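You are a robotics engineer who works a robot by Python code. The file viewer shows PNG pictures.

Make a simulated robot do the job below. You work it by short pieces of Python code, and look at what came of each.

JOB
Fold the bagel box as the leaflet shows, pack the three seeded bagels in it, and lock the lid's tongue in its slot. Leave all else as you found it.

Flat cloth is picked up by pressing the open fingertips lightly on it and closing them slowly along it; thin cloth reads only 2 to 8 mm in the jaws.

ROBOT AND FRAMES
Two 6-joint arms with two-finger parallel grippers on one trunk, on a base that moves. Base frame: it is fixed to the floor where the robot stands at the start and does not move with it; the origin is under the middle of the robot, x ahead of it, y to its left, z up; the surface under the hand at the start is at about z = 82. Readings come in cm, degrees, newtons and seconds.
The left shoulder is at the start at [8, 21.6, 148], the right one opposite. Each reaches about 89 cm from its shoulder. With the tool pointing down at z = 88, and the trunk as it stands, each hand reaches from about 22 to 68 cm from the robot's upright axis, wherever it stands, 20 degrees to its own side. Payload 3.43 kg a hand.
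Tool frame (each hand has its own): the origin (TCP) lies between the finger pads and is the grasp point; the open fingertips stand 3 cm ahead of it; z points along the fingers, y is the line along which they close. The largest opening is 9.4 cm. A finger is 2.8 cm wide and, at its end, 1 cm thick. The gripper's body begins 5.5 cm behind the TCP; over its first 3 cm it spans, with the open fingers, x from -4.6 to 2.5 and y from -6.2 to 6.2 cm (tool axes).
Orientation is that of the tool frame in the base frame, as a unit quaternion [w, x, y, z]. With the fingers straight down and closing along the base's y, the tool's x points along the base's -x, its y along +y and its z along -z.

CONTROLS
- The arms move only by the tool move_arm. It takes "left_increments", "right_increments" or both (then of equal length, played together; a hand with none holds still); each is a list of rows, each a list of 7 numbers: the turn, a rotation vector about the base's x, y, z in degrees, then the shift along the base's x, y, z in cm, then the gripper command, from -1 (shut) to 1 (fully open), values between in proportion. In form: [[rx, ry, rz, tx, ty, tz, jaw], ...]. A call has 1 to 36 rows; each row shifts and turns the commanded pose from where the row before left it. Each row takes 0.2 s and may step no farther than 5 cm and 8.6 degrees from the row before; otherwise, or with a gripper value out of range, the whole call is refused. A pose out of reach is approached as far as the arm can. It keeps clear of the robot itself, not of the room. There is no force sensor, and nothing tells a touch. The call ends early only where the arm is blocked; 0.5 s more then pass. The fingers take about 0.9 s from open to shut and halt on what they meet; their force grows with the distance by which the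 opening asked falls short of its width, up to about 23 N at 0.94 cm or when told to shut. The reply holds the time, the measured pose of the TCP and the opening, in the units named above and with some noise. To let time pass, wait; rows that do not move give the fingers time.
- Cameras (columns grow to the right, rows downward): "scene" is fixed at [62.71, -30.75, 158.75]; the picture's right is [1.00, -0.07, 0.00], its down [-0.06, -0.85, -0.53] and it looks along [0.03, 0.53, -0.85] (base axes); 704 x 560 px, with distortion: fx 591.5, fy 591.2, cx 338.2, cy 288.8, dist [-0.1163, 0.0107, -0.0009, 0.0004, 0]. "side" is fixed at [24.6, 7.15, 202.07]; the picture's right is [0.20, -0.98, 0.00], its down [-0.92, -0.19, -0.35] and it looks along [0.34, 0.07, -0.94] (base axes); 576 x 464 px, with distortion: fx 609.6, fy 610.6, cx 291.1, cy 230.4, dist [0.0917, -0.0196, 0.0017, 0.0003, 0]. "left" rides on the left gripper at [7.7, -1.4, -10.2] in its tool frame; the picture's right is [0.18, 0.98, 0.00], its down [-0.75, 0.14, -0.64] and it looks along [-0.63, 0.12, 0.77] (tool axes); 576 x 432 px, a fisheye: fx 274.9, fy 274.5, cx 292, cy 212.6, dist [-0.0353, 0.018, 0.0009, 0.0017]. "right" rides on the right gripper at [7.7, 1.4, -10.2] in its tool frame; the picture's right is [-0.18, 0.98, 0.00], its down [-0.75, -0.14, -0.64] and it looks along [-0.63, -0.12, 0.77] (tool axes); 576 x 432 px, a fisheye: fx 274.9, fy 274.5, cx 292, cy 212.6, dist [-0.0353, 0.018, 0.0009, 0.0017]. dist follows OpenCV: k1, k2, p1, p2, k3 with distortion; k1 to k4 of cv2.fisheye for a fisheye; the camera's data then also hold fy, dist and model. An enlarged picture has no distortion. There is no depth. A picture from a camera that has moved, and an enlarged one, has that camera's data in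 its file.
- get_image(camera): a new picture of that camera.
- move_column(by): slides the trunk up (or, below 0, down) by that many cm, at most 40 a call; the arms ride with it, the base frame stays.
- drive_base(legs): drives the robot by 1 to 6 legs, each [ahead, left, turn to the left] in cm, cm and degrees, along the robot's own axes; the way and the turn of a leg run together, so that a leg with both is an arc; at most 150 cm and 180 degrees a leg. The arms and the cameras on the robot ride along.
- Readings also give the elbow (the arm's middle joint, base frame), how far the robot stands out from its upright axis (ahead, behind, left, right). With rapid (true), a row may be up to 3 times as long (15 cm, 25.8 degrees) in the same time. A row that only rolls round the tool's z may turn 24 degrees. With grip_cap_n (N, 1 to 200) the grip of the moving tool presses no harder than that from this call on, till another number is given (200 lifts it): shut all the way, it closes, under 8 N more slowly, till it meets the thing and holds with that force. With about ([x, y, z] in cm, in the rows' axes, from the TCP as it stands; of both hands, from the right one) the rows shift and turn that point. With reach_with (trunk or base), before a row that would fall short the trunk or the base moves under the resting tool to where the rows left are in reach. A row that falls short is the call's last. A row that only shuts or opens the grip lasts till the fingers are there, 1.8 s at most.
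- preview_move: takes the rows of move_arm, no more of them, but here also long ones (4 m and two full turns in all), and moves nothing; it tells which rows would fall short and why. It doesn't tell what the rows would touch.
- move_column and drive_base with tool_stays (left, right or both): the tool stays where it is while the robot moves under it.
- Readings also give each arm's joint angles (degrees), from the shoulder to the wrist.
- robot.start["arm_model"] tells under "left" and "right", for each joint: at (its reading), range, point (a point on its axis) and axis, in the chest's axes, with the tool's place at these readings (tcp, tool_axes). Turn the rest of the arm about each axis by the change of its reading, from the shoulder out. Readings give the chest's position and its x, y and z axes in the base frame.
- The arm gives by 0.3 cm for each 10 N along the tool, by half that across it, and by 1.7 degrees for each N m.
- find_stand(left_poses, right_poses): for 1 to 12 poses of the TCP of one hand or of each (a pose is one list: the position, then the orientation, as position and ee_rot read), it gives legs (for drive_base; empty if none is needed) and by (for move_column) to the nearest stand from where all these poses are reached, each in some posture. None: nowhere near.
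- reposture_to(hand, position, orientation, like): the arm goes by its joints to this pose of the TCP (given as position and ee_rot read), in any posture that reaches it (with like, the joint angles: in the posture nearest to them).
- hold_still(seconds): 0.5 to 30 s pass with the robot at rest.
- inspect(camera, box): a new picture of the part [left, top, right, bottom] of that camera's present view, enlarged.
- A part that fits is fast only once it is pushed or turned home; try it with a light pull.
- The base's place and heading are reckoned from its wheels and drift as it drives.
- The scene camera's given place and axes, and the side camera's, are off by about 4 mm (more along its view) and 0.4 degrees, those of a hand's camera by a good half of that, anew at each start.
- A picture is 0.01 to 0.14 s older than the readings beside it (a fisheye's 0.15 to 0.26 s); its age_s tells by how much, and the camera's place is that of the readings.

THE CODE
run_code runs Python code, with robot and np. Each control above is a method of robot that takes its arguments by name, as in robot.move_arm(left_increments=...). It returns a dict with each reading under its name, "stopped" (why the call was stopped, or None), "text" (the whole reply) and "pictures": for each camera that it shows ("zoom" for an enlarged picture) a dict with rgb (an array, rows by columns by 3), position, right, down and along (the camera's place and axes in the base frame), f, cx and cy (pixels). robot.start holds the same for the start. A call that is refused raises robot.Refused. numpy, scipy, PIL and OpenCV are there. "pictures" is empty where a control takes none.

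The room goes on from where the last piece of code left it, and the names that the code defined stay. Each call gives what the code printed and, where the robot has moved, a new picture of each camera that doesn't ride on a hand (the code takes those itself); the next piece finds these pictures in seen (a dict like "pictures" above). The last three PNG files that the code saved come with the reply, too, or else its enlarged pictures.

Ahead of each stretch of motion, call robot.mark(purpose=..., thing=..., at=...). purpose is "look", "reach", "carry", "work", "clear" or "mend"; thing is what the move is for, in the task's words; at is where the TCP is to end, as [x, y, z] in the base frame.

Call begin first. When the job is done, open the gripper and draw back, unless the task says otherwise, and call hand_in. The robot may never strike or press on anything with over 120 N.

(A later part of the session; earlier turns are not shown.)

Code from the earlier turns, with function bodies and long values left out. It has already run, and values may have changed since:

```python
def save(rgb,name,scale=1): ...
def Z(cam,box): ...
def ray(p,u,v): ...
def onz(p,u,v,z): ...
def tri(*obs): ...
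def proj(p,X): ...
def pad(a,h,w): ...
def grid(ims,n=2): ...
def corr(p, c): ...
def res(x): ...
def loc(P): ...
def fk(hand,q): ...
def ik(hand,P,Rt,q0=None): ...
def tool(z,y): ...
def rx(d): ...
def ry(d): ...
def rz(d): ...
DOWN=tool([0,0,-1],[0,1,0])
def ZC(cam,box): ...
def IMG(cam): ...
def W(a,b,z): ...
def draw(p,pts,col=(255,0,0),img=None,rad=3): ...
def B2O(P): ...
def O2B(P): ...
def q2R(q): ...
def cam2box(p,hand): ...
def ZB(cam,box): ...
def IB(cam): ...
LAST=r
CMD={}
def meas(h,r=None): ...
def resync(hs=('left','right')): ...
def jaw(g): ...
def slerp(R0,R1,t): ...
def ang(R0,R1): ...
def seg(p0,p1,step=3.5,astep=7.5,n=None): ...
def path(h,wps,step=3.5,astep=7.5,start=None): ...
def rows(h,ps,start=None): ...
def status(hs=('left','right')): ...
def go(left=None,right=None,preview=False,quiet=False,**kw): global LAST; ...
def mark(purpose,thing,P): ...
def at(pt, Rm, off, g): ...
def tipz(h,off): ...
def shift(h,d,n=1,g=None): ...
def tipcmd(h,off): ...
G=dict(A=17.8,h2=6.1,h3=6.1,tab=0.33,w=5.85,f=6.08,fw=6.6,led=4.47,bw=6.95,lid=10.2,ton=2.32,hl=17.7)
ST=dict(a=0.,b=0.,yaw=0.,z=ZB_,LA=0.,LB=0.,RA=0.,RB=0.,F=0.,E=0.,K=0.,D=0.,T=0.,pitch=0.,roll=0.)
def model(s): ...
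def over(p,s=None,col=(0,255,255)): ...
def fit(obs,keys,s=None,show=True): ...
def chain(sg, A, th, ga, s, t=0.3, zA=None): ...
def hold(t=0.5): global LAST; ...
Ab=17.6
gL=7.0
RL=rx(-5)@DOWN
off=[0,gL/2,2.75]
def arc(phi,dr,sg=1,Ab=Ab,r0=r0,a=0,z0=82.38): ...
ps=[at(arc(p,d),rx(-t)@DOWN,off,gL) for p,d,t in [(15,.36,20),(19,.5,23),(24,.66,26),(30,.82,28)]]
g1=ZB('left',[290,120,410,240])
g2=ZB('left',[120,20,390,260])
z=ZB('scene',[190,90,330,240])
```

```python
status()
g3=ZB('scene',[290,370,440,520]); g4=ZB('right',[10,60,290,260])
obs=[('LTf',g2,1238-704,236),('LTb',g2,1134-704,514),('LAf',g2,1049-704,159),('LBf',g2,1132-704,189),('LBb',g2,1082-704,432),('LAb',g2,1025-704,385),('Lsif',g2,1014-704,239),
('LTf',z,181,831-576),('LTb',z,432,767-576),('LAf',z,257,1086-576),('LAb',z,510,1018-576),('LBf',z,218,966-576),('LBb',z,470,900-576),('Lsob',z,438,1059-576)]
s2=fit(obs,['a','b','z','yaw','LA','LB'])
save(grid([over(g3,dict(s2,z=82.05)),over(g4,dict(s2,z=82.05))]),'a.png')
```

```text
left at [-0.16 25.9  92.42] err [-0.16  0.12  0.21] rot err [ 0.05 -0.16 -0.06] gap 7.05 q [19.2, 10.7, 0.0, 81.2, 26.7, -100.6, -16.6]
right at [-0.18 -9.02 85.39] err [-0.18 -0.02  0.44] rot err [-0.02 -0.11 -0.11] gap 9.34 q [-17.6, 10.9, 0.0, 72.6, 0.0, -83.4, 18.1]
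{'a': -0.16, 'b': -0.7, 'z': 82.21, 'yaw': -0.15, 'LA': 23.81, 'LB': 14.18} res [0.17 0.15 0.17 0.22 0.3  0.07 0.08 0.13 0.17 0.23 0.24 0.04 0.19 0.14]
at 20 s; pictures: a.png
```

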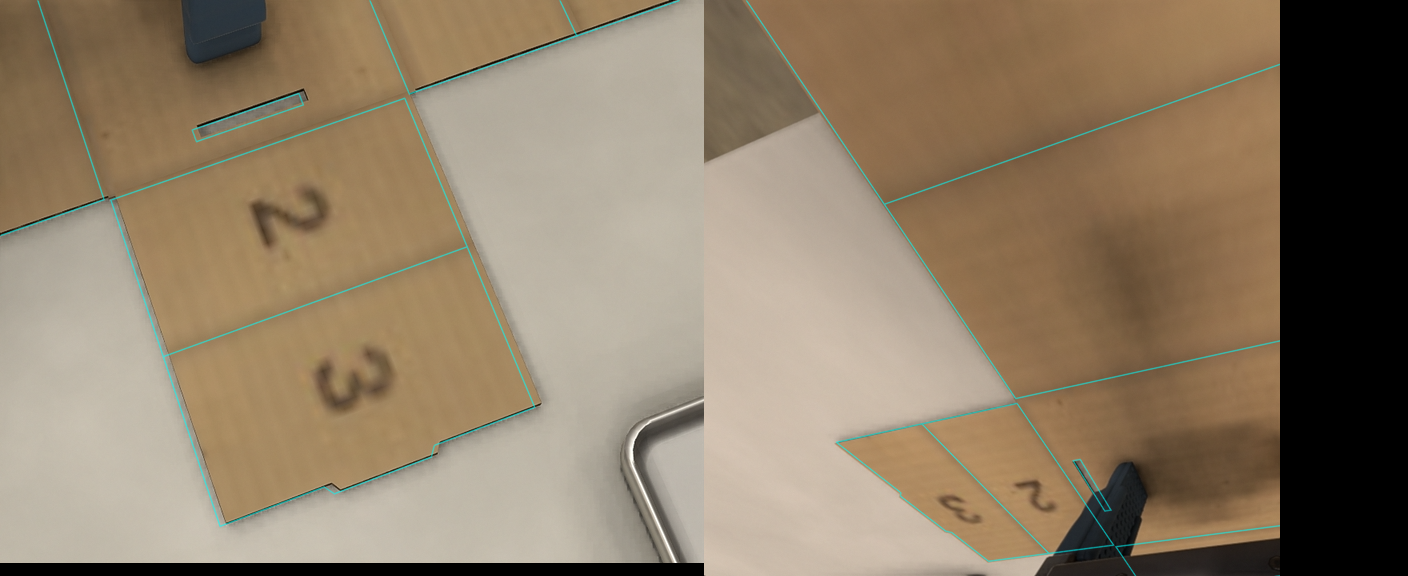

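```python
go(right=shift('right',[0,0,-0.25]),quiet=True)
ST.update(a=-0.12,b=-0.68,LA=24,LB=14)
off=[0,gL/2,2.9]
Ab2=17.8-0.68
def pol(phi,r,sg=1,Ab=Ab2,a=0,z0=82.3): return np.array([a,Ab+sg*r*np.cos(np.radians(phi)),z0+r*np.sin(np.radians(phi))])
print(tipcmd('left',off),pol(29,11.95))
ps=[at(pol(p,r_),rx(-t)@DOWN,off,gL) for p,r_,t in [(33,11.75,29),(38,11.4,30),(44,10.9,30),(51,10.2,29),(59,9.4,26)]]
go(ps); hold(); status(); 
g2=ZB('left',[120,20,420,280]); z=ZB('scene',[190,90,330,240])
ST.update(LA=55,LB=12)
save(grid([over(g2),over(z)]),'a.png')
```

```text
[ 0.   27.51 88.01] [ 0.   27.57 88.09]
left at [-0.11 20.23 94.94] err [-0.11  0.14  0.44] rot err [0.43 0.01 0.06] gap 7.05 q [10.7, 8.0, 0.0, 90.0, 25.6, -101.9, -6.3]
left at [-0.12 20.23 94.92] err [-0.12  0.15  0.42] rot err [ 0.41 -0.1   0.09] gap 7.05 q [10.7, 8.0, 0.0, 90.0, 25.6, -101.9, -6.3]
right at [-0.17 -9.01 85.39] err [-0.17 -0.01  0.69] rot err [ 0.1  -0.13 -0.11] gap 9.34 q [-17.6, 11.0, 0.0, 72.2, 0.0, -83.2, 18.1]
at 23 s; pictures: scene, side, a.png
```

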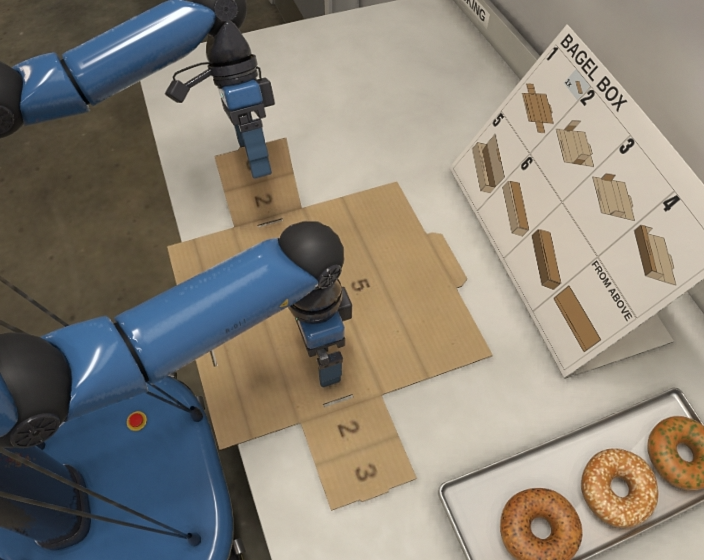

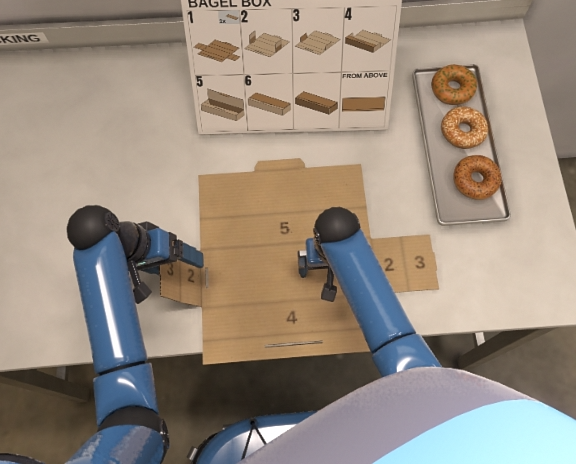

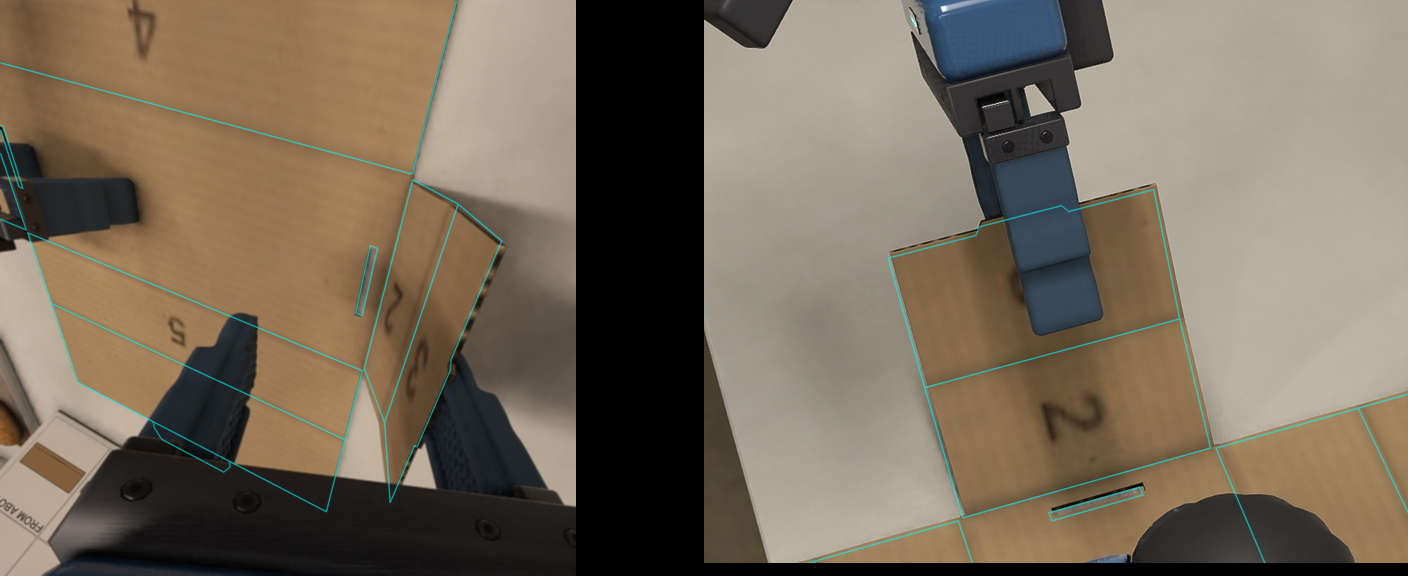

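```python
resync(['left']); CMD['left'][2]=gL
ps=[at(pol(p,r_),rx(-t)@DOWN,off,gL) for p,r_,t in [(68,8.9,20),(79,8.3,13),(91,7.9,6),(103,7.7,0),(112,7.6,0),(117,7.6,0)]]
mark('work','left end wall of the box',ps[-1][0])
go(ps); hold()
g2=ZB('left',[120,20,420,280]); z=ZB('scene',[190,90,330,280])
ST.update(LA=118,LB=6)
a1=[over(g2),over(z)]
ps=path('left',[at([0,16.3,91.2],DOWN,off,gL)+[2],at([0,19.2,93.5],DOWN,off,gL)+[2.5],at([0,19.0,96.3],DOWN,off,gL)+[3]])
mark('clear','left end wall of the box',ps[-1][0])
go(ps); hold()
g3=ZB('left',[120,20,420,280]); z2=ZB('scene',[190,90,330,280]); ST.update(LA=95,LB=5)
save(grid(a1+[over(g3),over(z2)]),'a.png')
```

```text
left at [ 0.    9.93 91.72] err [ 0.   -0.24 -0.25] rot err [-0.1   0.13 -0.11] gap 7.06 q [-16.1, 9.5, 0.0, 85.8, 0.2, -95.3, 15.7]
left at [ 0.11 15.31 98.92] err [ 0.11 -0.19 -0.28] rot err [-0.24 -0.08  0.  ] gap 7.03 q [-8.6, 9.0, 0.0, 99.5, 0.4, -108.5, 8.4]
at 27 s; pictures: scene, side, a.png
```

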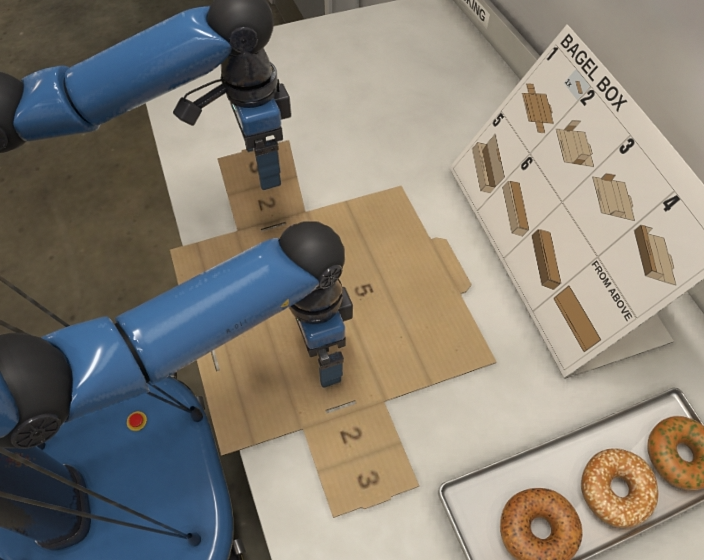

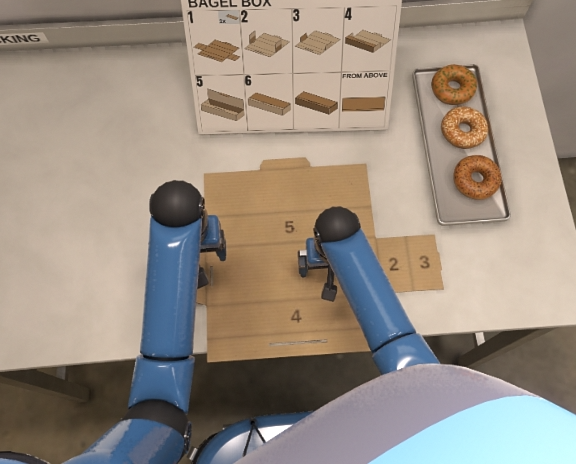

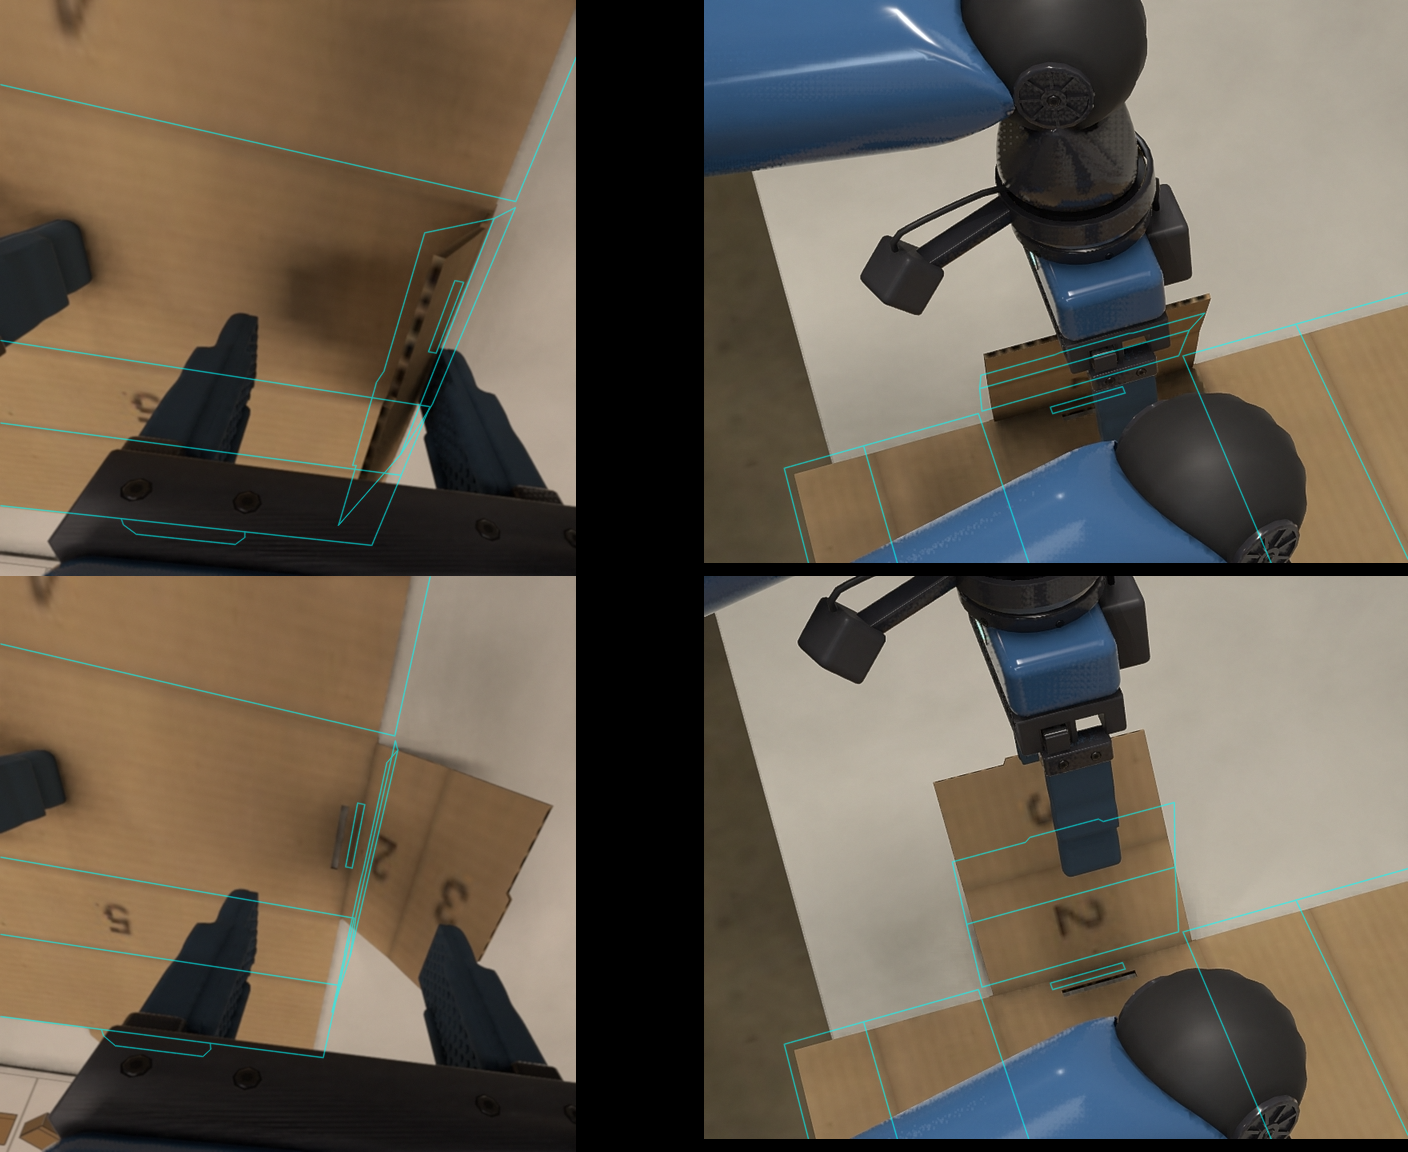

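```python
obs=[('LTf',g3,552,806-576),('LAf',g3,380,743-576),('LAb',g3,343,921-576),('Lsif',g3,340,807-576),('Lsob',g3,338,868-576),
('LTf',z2,934-704,783-576),('LTb',z2,1144-704,731-576),('LAf',z2,993-704,994-576),('LAb',z2,1193-704,939-576),('LBf',z2,964-704,895-576),('F2l',z2,794-704,1050-576)]
ST.update(LA=50,LB=0)
ST=fit(obs,['a','b','z','yaw','LA','LB'])
s_=dict(ST); s_.update(LA=105,LB=5)
s_=fit([('LTf',g2,434,256),('LTf',z,985-704,358),('LTb',z,1210-704,299),('LBf',g2,480,223)],['LA','LB'],s_)
k1=ZB('left',[40,90,170,200]); k2=ZB('right',[150,130,270,250]); k3=ZB('right',[330,100,450,220]); k4=ZB('scene',[290,330,400,430])
save(grid([k1['rgb'],k2['rgb'],k3['rgb'],over(k4)]),'a.png')
print(LAST['text'])
```

```text
{'a': 0.13, 'b': -1.65, 'z': 82.27, 'yaw': -0.53, 'LA': 63.25, 'LB': -12.27} res [0.09 0.15 0.17 0.13 0.25 0.08 0.03 0.05 0.16 0.03 0.05]
{'LA': 114.18, 'LB': 1.79} res [0.09 0.07 0.02 0.21]
time: 27.5
left_position: [55.5, 30.08, 98.96]
left_ee_rot: [0.001, -0.14, 0.99, -0.002]
left_finger_gap: 7.03
left_joint angles: [-8.7, 9.1, 0.0, 99.5, 0.4, -108.5, 8.5]
left_elbow: [24.22, 25.96, 112.7]
right_position: [61.94, 6.66, 85.37]
right_ee_rot: [0.001, -0.14, 0.99, 0.0]
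right_finger_gap: 9.39
right_joint angles: [-17.6, 11.0, 0.0, 72.3, 0.0, -83.3, 17.9]
right_elbow: [36.34, -10.8, 112.82]
trunk travel left (down, up): [-81.1, 2.9]
robot x, y, heading: [13.89, 1.55, 16.6]
stands out: [52.7, 40.0, 34.8, 34.0]
chest position: [13.43, 1.87, 148.03]
chest axes: [[0.9592, 0.2827, 0.001], [-0.2827, 0.9592, 0.0001], [-0.0009, -0.0004, 1.0]]
at 27 s; pictures: a.png
```

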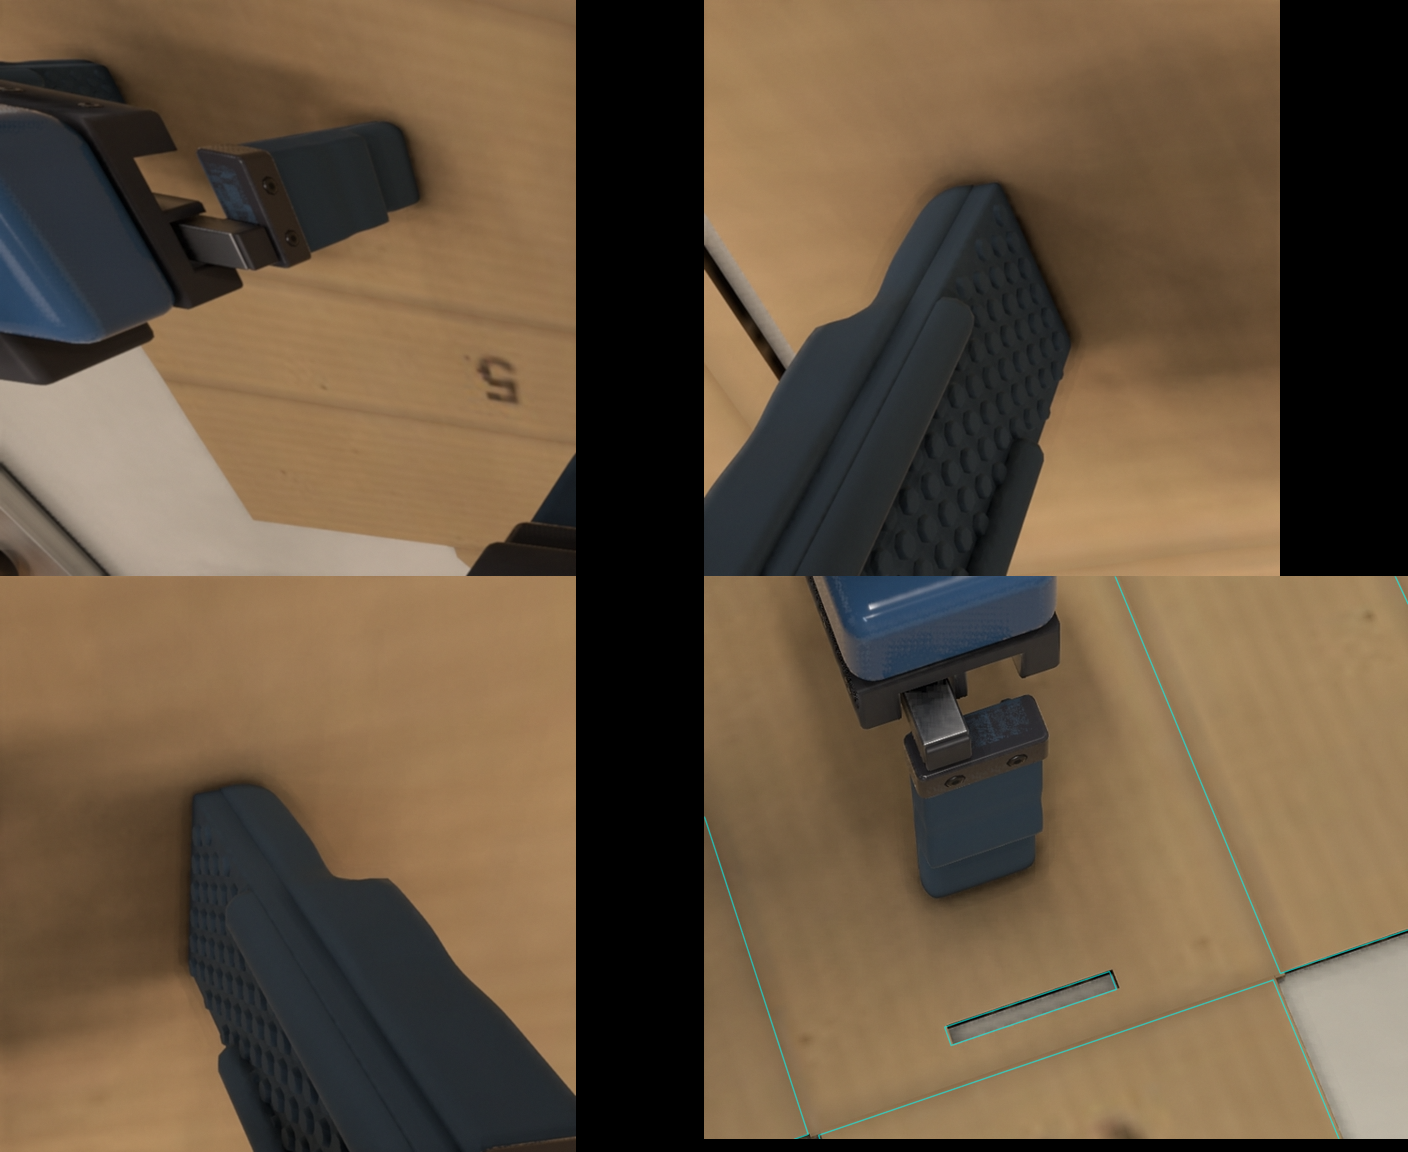

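```python
hold(2)
g3=ZB('left',[270,60,450,220]); z2=ZB('scene',[205,125,325,245]); z3=ZB('side',[150,220,250,320])
ST.update(LA=57,LB=0)
save(grid([over(g3),over(z2),g3['rgb'],z2['rgb']]),'a.png')
```

```text
at 29 s; pictures: scene, side, a.png
```

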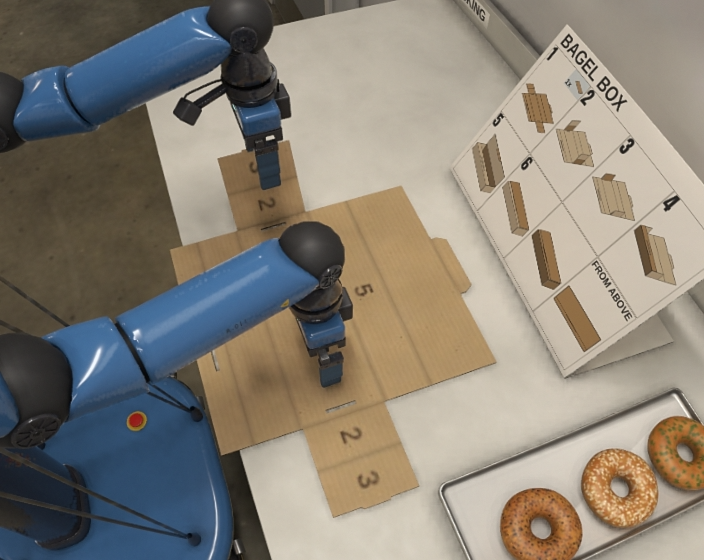

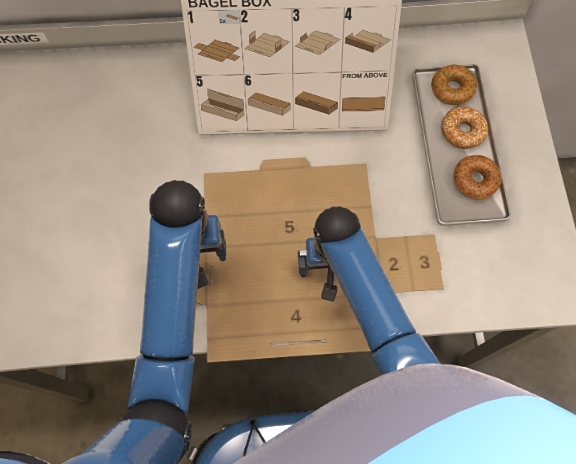

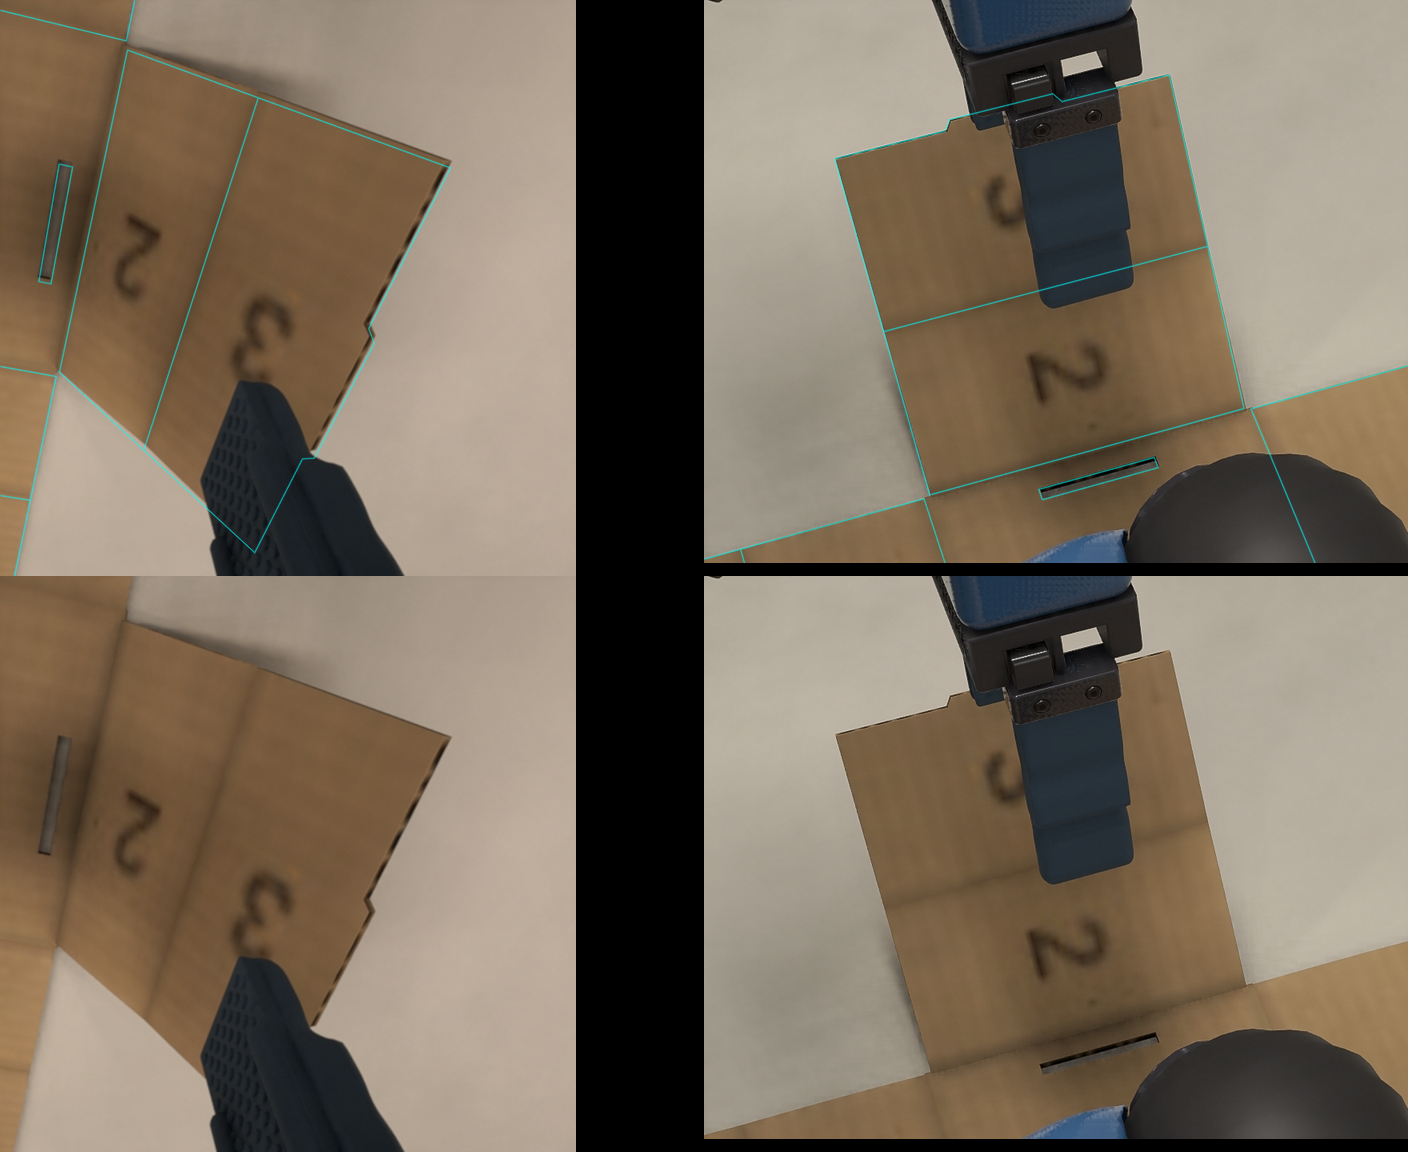

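```python
resync(['left']); CMD['left'][2]=gL
def still(h,n=1): return [[CMD[h][0].copy(),CMD[h][1],CMD[h][2]] for _ in range(n)]
g=3.8; off=[0,g/2,2.9]; Ab2=17.8+ST['b']; a0=0.25
def pol(phi,r,sg=1,Ab=None,a=None,z0=82.4): return np.array([a0 if a is None else a,(Ab2 if Ab is None else Ab)+sg*r*np.cos(np.radians(phi)),z0+r*np.sin(np.radians(phi))])
ps=path('left',[at([a0,23.0,95.6],rx(-5)@DOWN,[0,2.6,2.9],5.2)+[2.5],at([a0,24.8,93.6],rx(-12)@DOWN,[0,2.1,2.9],4.2)+[3],at([a0,23.6,90.9],rx(-18)@DOWN,off,g)+[3]])
ps+=[at(pol(p,r_),rx(-t)@DOWN,off,g) for p,r_,t in [(57,10.3,20),(68,9.9,17),(80,9.7,12),(93,9.6,6),(106,9.6,2),(120,9.6,0)]]
mark('work','left end wall of the box',ps[-1][0])
go(ps,still('right')); hold()
g2=ZB('left',[120,20,420,280]); z=ZB('scene',[190,120,330,280]); k4=ZB('scene',[290,330,440,530])
ST.update(LA=116,LB=12)
save(grid([over(g2),over(z),over(k4)]),'a.png'); status()
```

```text
left at [ 0.1   9.47 93.59] err [-0.15  0.02 -0.02] rot err [ 0.26  0.19 -0.11] gap 3.86 q [-16.8, 10.1, 0.0, 88.5, -0.2, -98.8, 16.4]
right at [-0.18 -9.04 85.37] err [-0.18 -0.04  0.67] rot err [-0.02 -0.11  0.  ] gap 9.38 q [-17.6, 11.0, 0.0, 72.3, 0.0, -83.3, 18.0]
left at [ 0.1   9.49 93.56] err [-0.15  0.04 -0.05] rot err [ 0.15  0.21 -0.11] gap 3.86 q [-16.7, 10.1, 0.0, 88.4, 0.0, -98.7, 16.3]
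right at [-0.18 -9.04 85.37] err [-0.18 -0.04  0.67] rot err [-0.02 -0.11  0.  ] gap 9.38 q [-17.6, 11.0, 0.0, 72.3, 0.0, -83.3, 17.9]
at 33 s; pictures: scene, side, a.png
```

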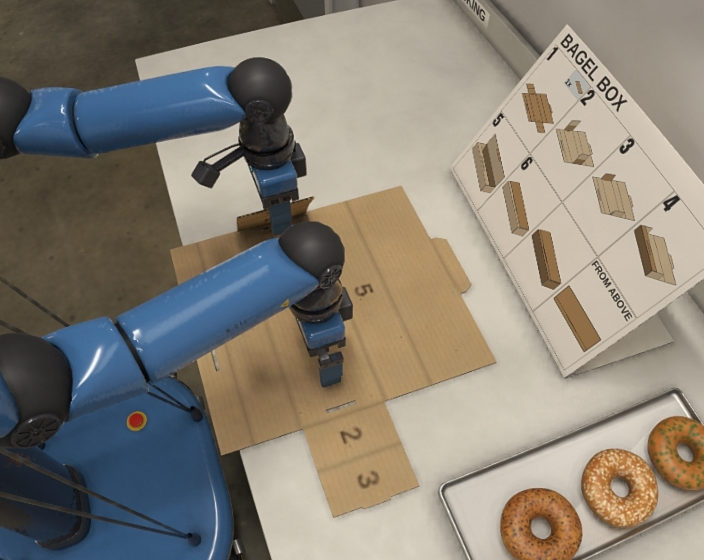

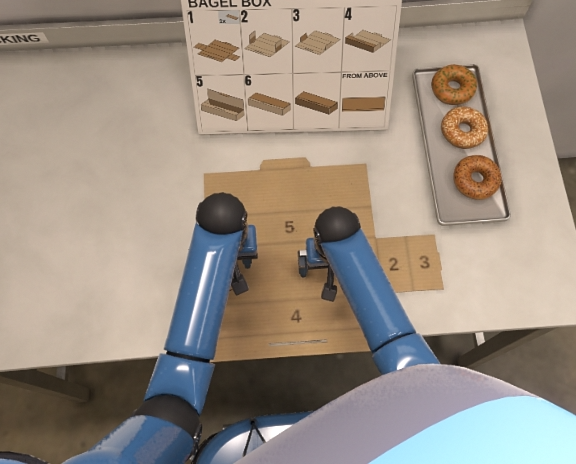

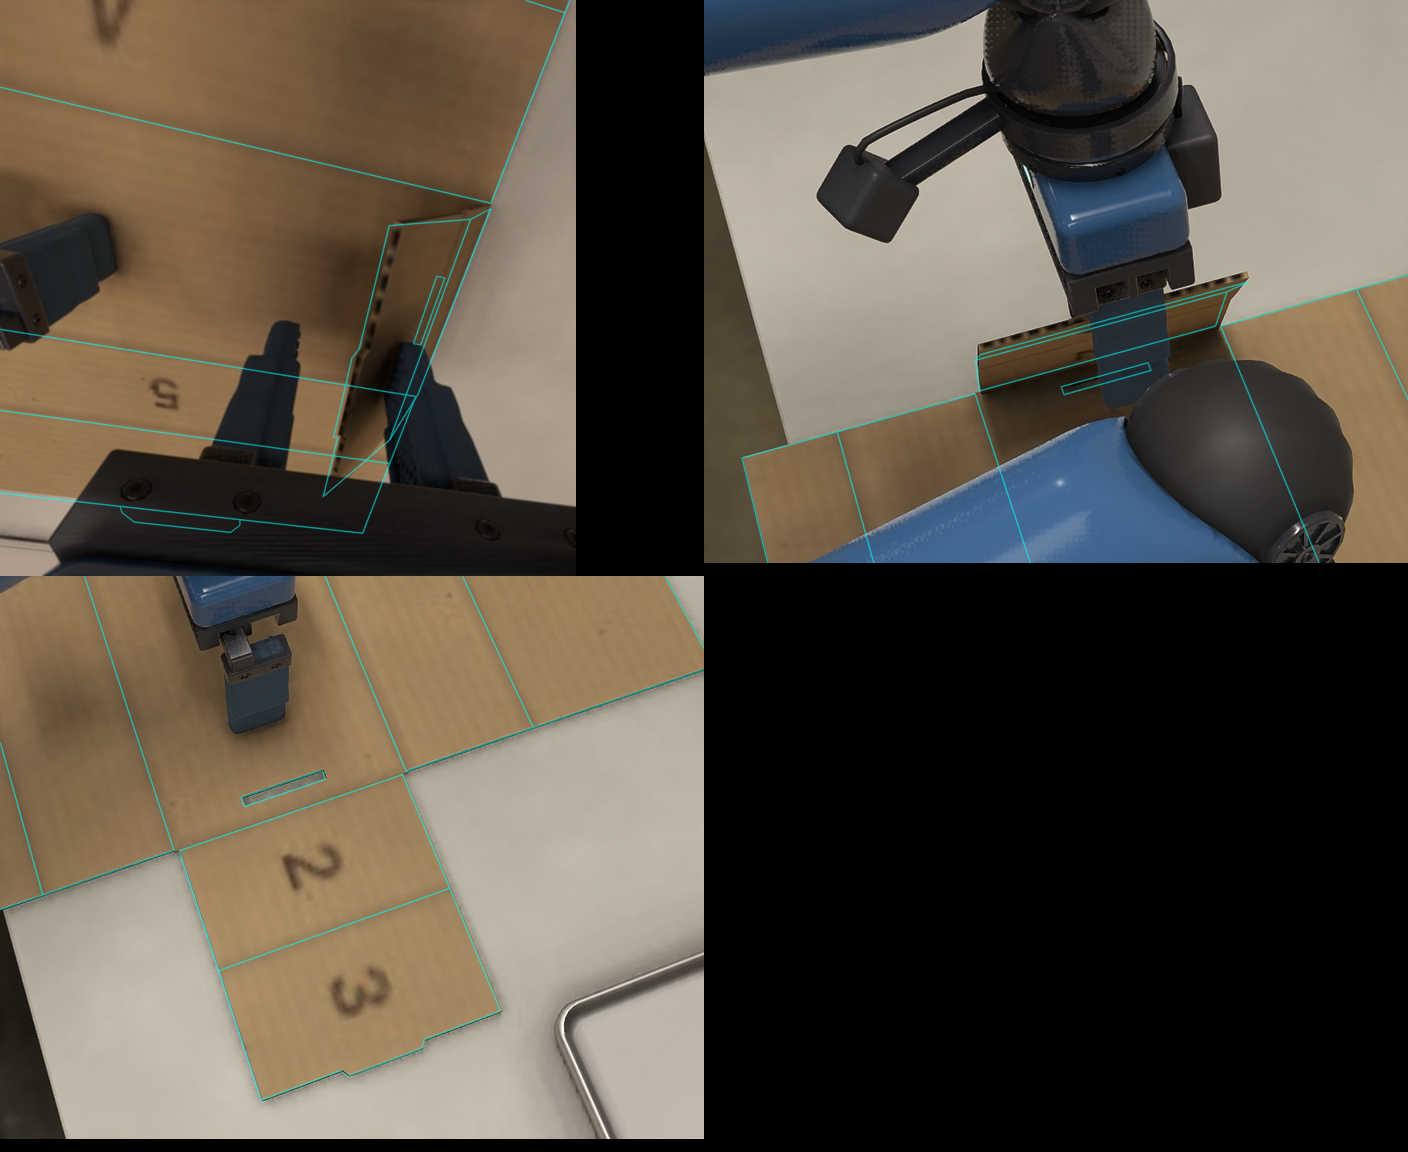

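```python
ps=[at(pol(p,r_),DOWN,off,g) for p,r_ in [(131,9.6),(142,9.6),(151,9.6),(158,9.6)]]
mark('work','left end wall of the box',ps[-1][0])
go(ps,still('right')); hold(1.5)
g2=ZB('left',[120,20,420,280]); z=ZB('scene',[190,150,330,300])
ST.update(LA=156,LB=9); a1=[over(g2),over(z)]
ps=[at(pol(p,r_),rx(-t)@DOWN,[0,gg/2,2.9],gg) for p,r_,t,gg in [(146,9.7,2,4),(130,9.7,7,4.6),(112,9.7,14,6),(94,9.5,21,7.6),(76,9.2,28,9.0),(62,8.8,35,9.4)]]
go(ps,still('right')); hold(1)
g3=ZB('left',[150,20,450,300]); z2=ZB('scene',[190,110,330,260]); ST.update(LA=85,LB=3)
save(grid(a1+[over(g3),over(z2)]),'a.png')
```

```text
left at [ 0.19  5.22 88.8 ] err [-0.06 -0.13 -0.1 ] rot err [ 0.13  0.1  -0.11] gap 3.85 q [-21.9, 13.0, 0.0, 76.1, 0.0, -89.3, 21.5]
right at [-0.18 -9.03 85.37] err [-0.18 -0.03  0.67] rot err [-0.02 -0.11  0.  ] gap 9.38 q [-17.6, 11.0, 0.0, 72.3, 0.0, -83.3, 18.0]
left at [-0.01 18.04 95.19] err [-0.26 -0.06 -0.05] rot err [-0.29 -0.22 -0.1 ] gap 9.35 q [11.9, 8.6, 0.0, 86.6, 35.1, -101.2, -7.2]
right at [-0.18 -9.03 85.37] err [-0.18 -0.03  0.67] rot err [-0.02 -0.11  0.  ] gap 9.38 q [-17.6, 11.0, 0.0, 72.3, 0.0, -83.3, 17.9]
at 38 s; pictures: scene, side, a.png
```

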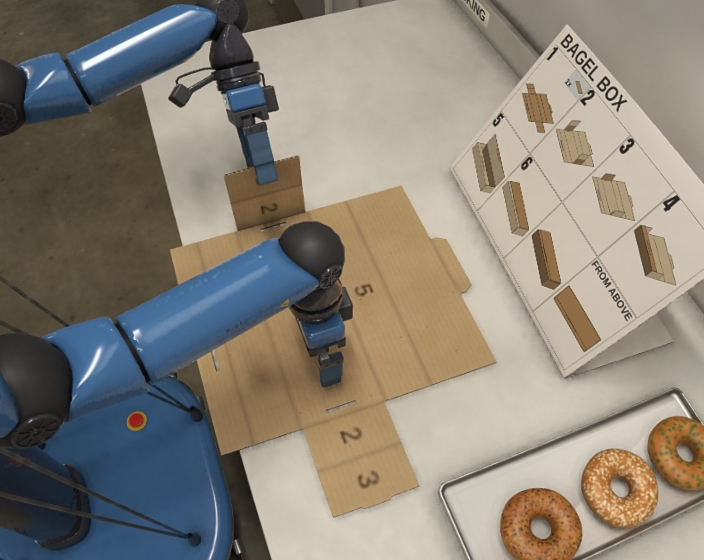

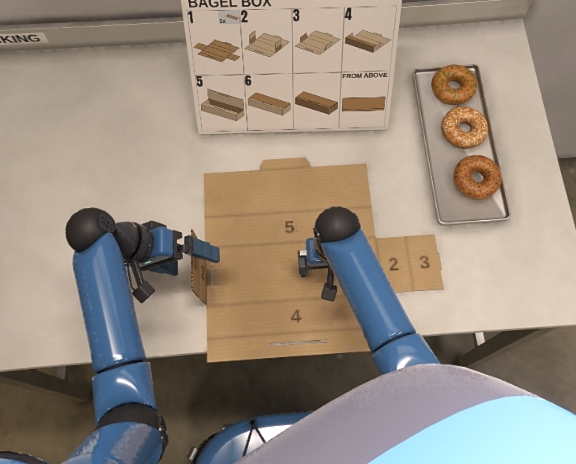

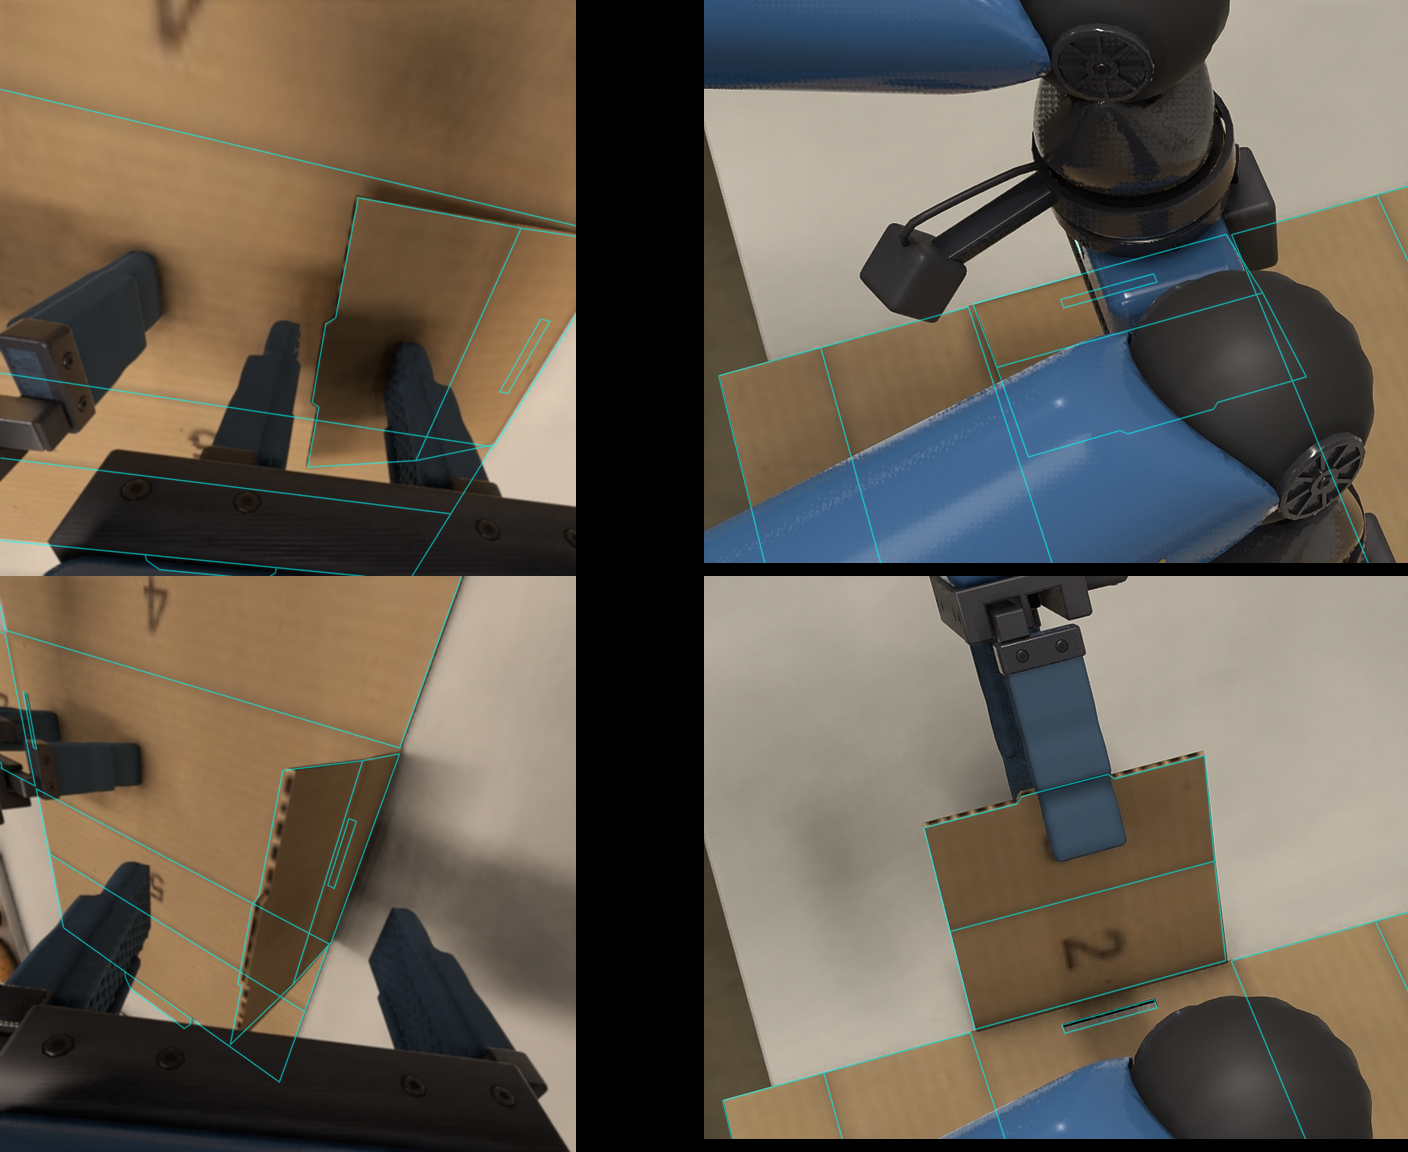

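```python
resync(['left']); CMD['left'][2]=9.4
ZA=82.42; TH=0.28
def cs(d): return np.array([np.cos(np.radians(d)),np.sin(np.radians(d))])
class End:
    def __init__(s,sg,st):
        s.sg=sg; s.Rz=rz(st['yaw']); s.A=np.array([st['a'],st['b'],ZA])+s.Rz@np.array([0,sg*G['A'],0])
    def P(s,xz): return s.A+s.Rz@np.array([0,s.sg*xz[0],xz[1]])
    def R(s,phi): return s.Rz@rx(-s.sg*phi)@DOWN
    def outer(s,xz,phi,w,e=0): return at(s.P(xz),s.R(phi),[0,s.sg*w/2,3-e],w)
    def inner(s,xz,phi,w,e=0): return at(s.P(xz),s.R(phi),[0,-s.sg*w/2,3-e],w)
def wallpt(th,p): return p*cs(th)+TH*cs(th-90)
def p3(th,ga,s_=6.43,t=0): return 6.1*cs(th)+s_*cs(th+ga)+t*cs(th+ga-90)
def outer_tip(xz,phi,w,e): return np.array(xz)+w*cs(-phi)+e*cs(270-phi)
ST.update(LA=85,LB=2)
EL=End(1,ST)
ps=[EL.outer([2.6,6.6],41,9.4),EL.outer(wallpt(85,5.3),46,9.3),EL.outer(wallpt(99,5.1),49,9.0),EL.outer(wallpt(112,5),50,8.5)]
go(ps,still('right'),preview=True)
mark('work','left inner end panel',ps[-1][0])
go(ps,still('right')); hold()
g3=ZB('left',[150,60,430,320]); z2=ZB('scene',[190,110,330,260]); ST.update(LA=112,LB=2)
save(grid([over(g3),over(z2)]),'a.png')
```

```text
4 rows every row is in reach
left at [ 0.39 14.26 92.07] err [ 0.11  0.16 -0.27] rot err [ 0.19  0.43 -0.18] gap 8.46 q [11.7, 11.2, 0.0, 71.3, 48.4, -95.0, -13.7]
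right at [-0.18 -9.03 85.37] err [-0.18 -0.03  0.67] rot err [-0.02 -0.11  0.  ] gap 9.38 q [-17.6, 11.0, 0.0, 72.3, 0.0, -83.3, 18.0]
at 40 s; pictures: scene, side, a.png
```

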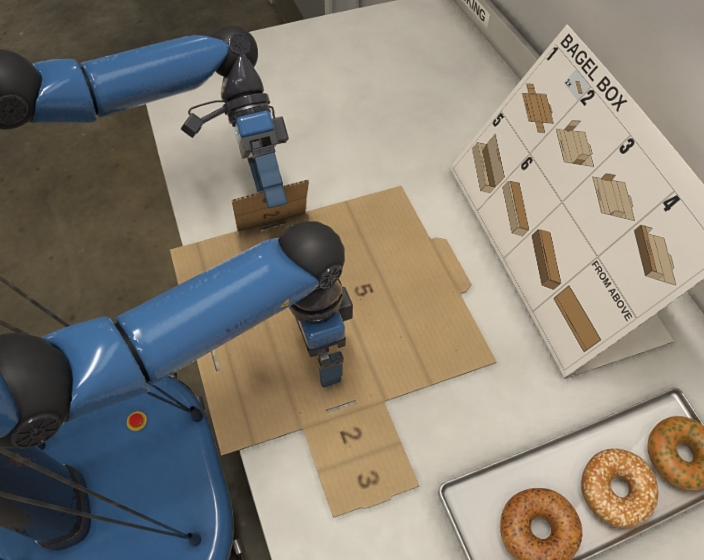

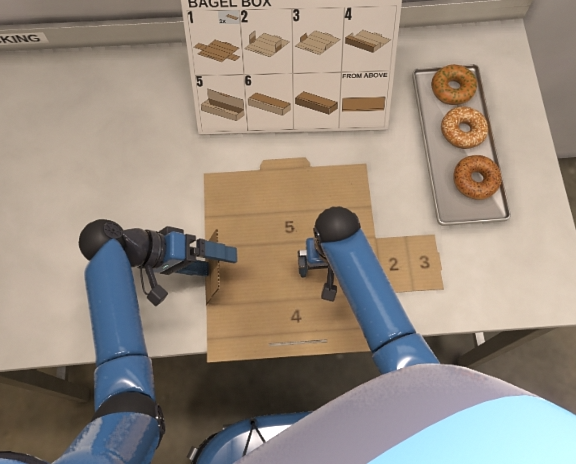

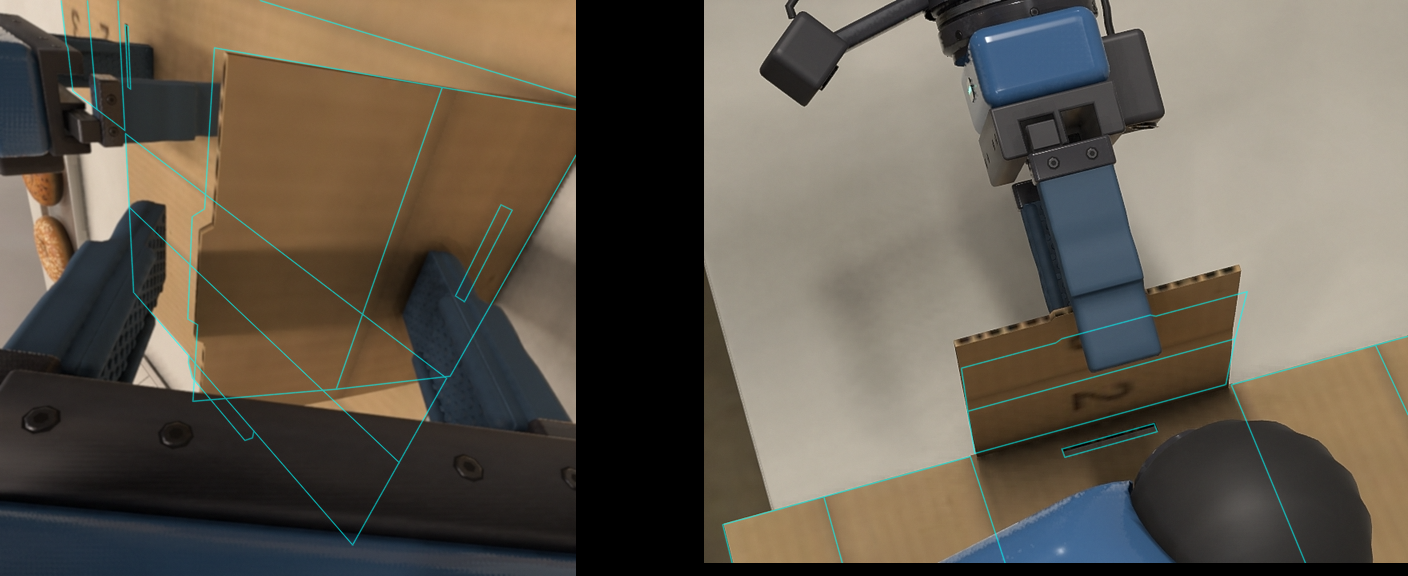

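```python
s_=fit([('LTf',z2,955-704,344),('LTb',z2,1240-704,270),('LTf',g3,221,53),('Lt1f',g3,197,232)],['LA'])
M=model(s_); P,Rm=meas('left')
dz=np.array([0,0,ZA-ST['z']])
for n in ('Lt1f','Lt1b','LBf','LAf'): print(n,M[n],'tool',Rm.T@(M[n]-P), 'tool(+dz)',Rm.T@(M[n]+dz-P))
print(tri((z2,955-704,344),(g3,221,53)))
T,_=tri((z2,955-704,344),(g3,221,53)); print(Rm.T@(T-P))
for th,ga,phi,e in [(113,2,50,2),(109,15,46,2),(106,30,40,2),(103,45,34,2),(100,60,28,2),(97,78,22,2),(95,95,15,2),(93,112,9,2)]:
    t=p3(th,ga); o=outer_tip(t,phi,9.4,e); print(th,ga,t,o,'clear',(o@cs(th-90))-TH)
```

```text
{'LA': 107.58} res [0.07 0.02 0.07 0.03]
Lt1f [-1.54 12.17 94.14] tool [ 1.88 -2.75  0.3 ] tool(+dz) [ 1.88 -2.86  0.2 ]
Lt1b [ 2.06 12.14 94.14] tool [-1.72 -2.75  0.28] tool(+dz) [-1.72 -2.86  0.18]
LBf [-5.57 14.36 88.08] tool [5.92 3.28 2.57] tool(+dz) [5.92 3.16 2.48]
LAf [-5.56 16.2  82.27] tool [5.9  8.91 4.92] tool(+dz) [5.91 8.79 4.82]
(array([-5.59, 12.32, 93.9 ]), [0.05, 0.05])
[ 5.93 -2.48  0.39]
113 2 [-5.1  11.44] [-0.59  2.96] clear 0.3312807486705748
109 15 [-5.58 11.1 ] [-0.49  2.95] clear 0.21578962628006798
106 30 [-6.31 10.33] [-0.39  2.76] clear 0.1033381475149368
103 45 [-6.83  9.35] [-0.15  2.44] clear 0.12138057831964366
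100 60 [-7.1   8.21] [0.26 2.03] clear 0.3274347869179316
97 78 [-7.15  6.61] [0.82 1.24] clear 0.6823169338992775
95 95 [-6.86  4.96] [1.7 0.6] clear 1.4635384400062779
93 112 [-6.15  3.37] [ 2.82 -0.07] clear 2.536971880397811
at 40 s; pictures: none, as the robot has not moved
```

```python
ZA=82.3; EL=End(1,ST); resync(['left']); CMD['left'][2]=8.5
def wfit(xz,phi,e,th,clear):
    # opening that leaves the outer fingertip 'clear' off the wall's outer face
    n=cs(th-90); return float(np.clip((TH+clear-(np.array(xz)+e*cs(270-phi))@n)/(cs(-phi)@n),0,9.4))
P,Rm=meas('left')
ps=[[P+Rm@np.array([0,0.3,0.45]),Rm,7.9]]
for th,ga,phi,e,cl in [(112.5,2,50,2.05,0),(111,12,48,2.05,0.05),(109,22,45,2.05,0.1),(107,33,41,2.05,0.15),(104,46,35,2.05,0.2)]:
    t=p3(th,ga); w=wfit(t,phi,e,th,cl); ps.append(EL.inner(t,phi,w,e)); print(w,ps[-1][0])
print(ps[0][0])
go(ps,still('right')); hold()
g3=ZB('left',[150,40,450,320]); z2=ZB('scene',[190,130,330,280]); ST.update(LA=104,LB=46)
save(grid([over(g3),over(z2)]),'a.png')
```

```text
8.1791688650022 [ 0.28 14.51 91.26]
9.4 [ 0.28 14.31 90.53]
9.4 [ 0.27 13.94 90.27]
9.4 [ 0.27 13.61 89.9 ]
9.4 [ 0.27 13.5  89.52]
[ 0.35 13.99 91.71]
left at [ 0.33 13.22 89.99] err [ 0.06 -0.29  0.47] rot err [-0.66 -0.23 -0.15] gap 9.38 q [5.3, 9.4, 0.0, 75.8, 35.5, -89.7, -8.0]
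right at [-0.19 -9.02 85.37] err [-0.19 -0.02  0.67] rot err [-0.05 -0.34  0.  ] gap 9.38 q [-17.7, 11.2, 0.0, 72.0, -0.1, -83.1, 18.1]
at 42 s; pictures: scene, side, a.png
```

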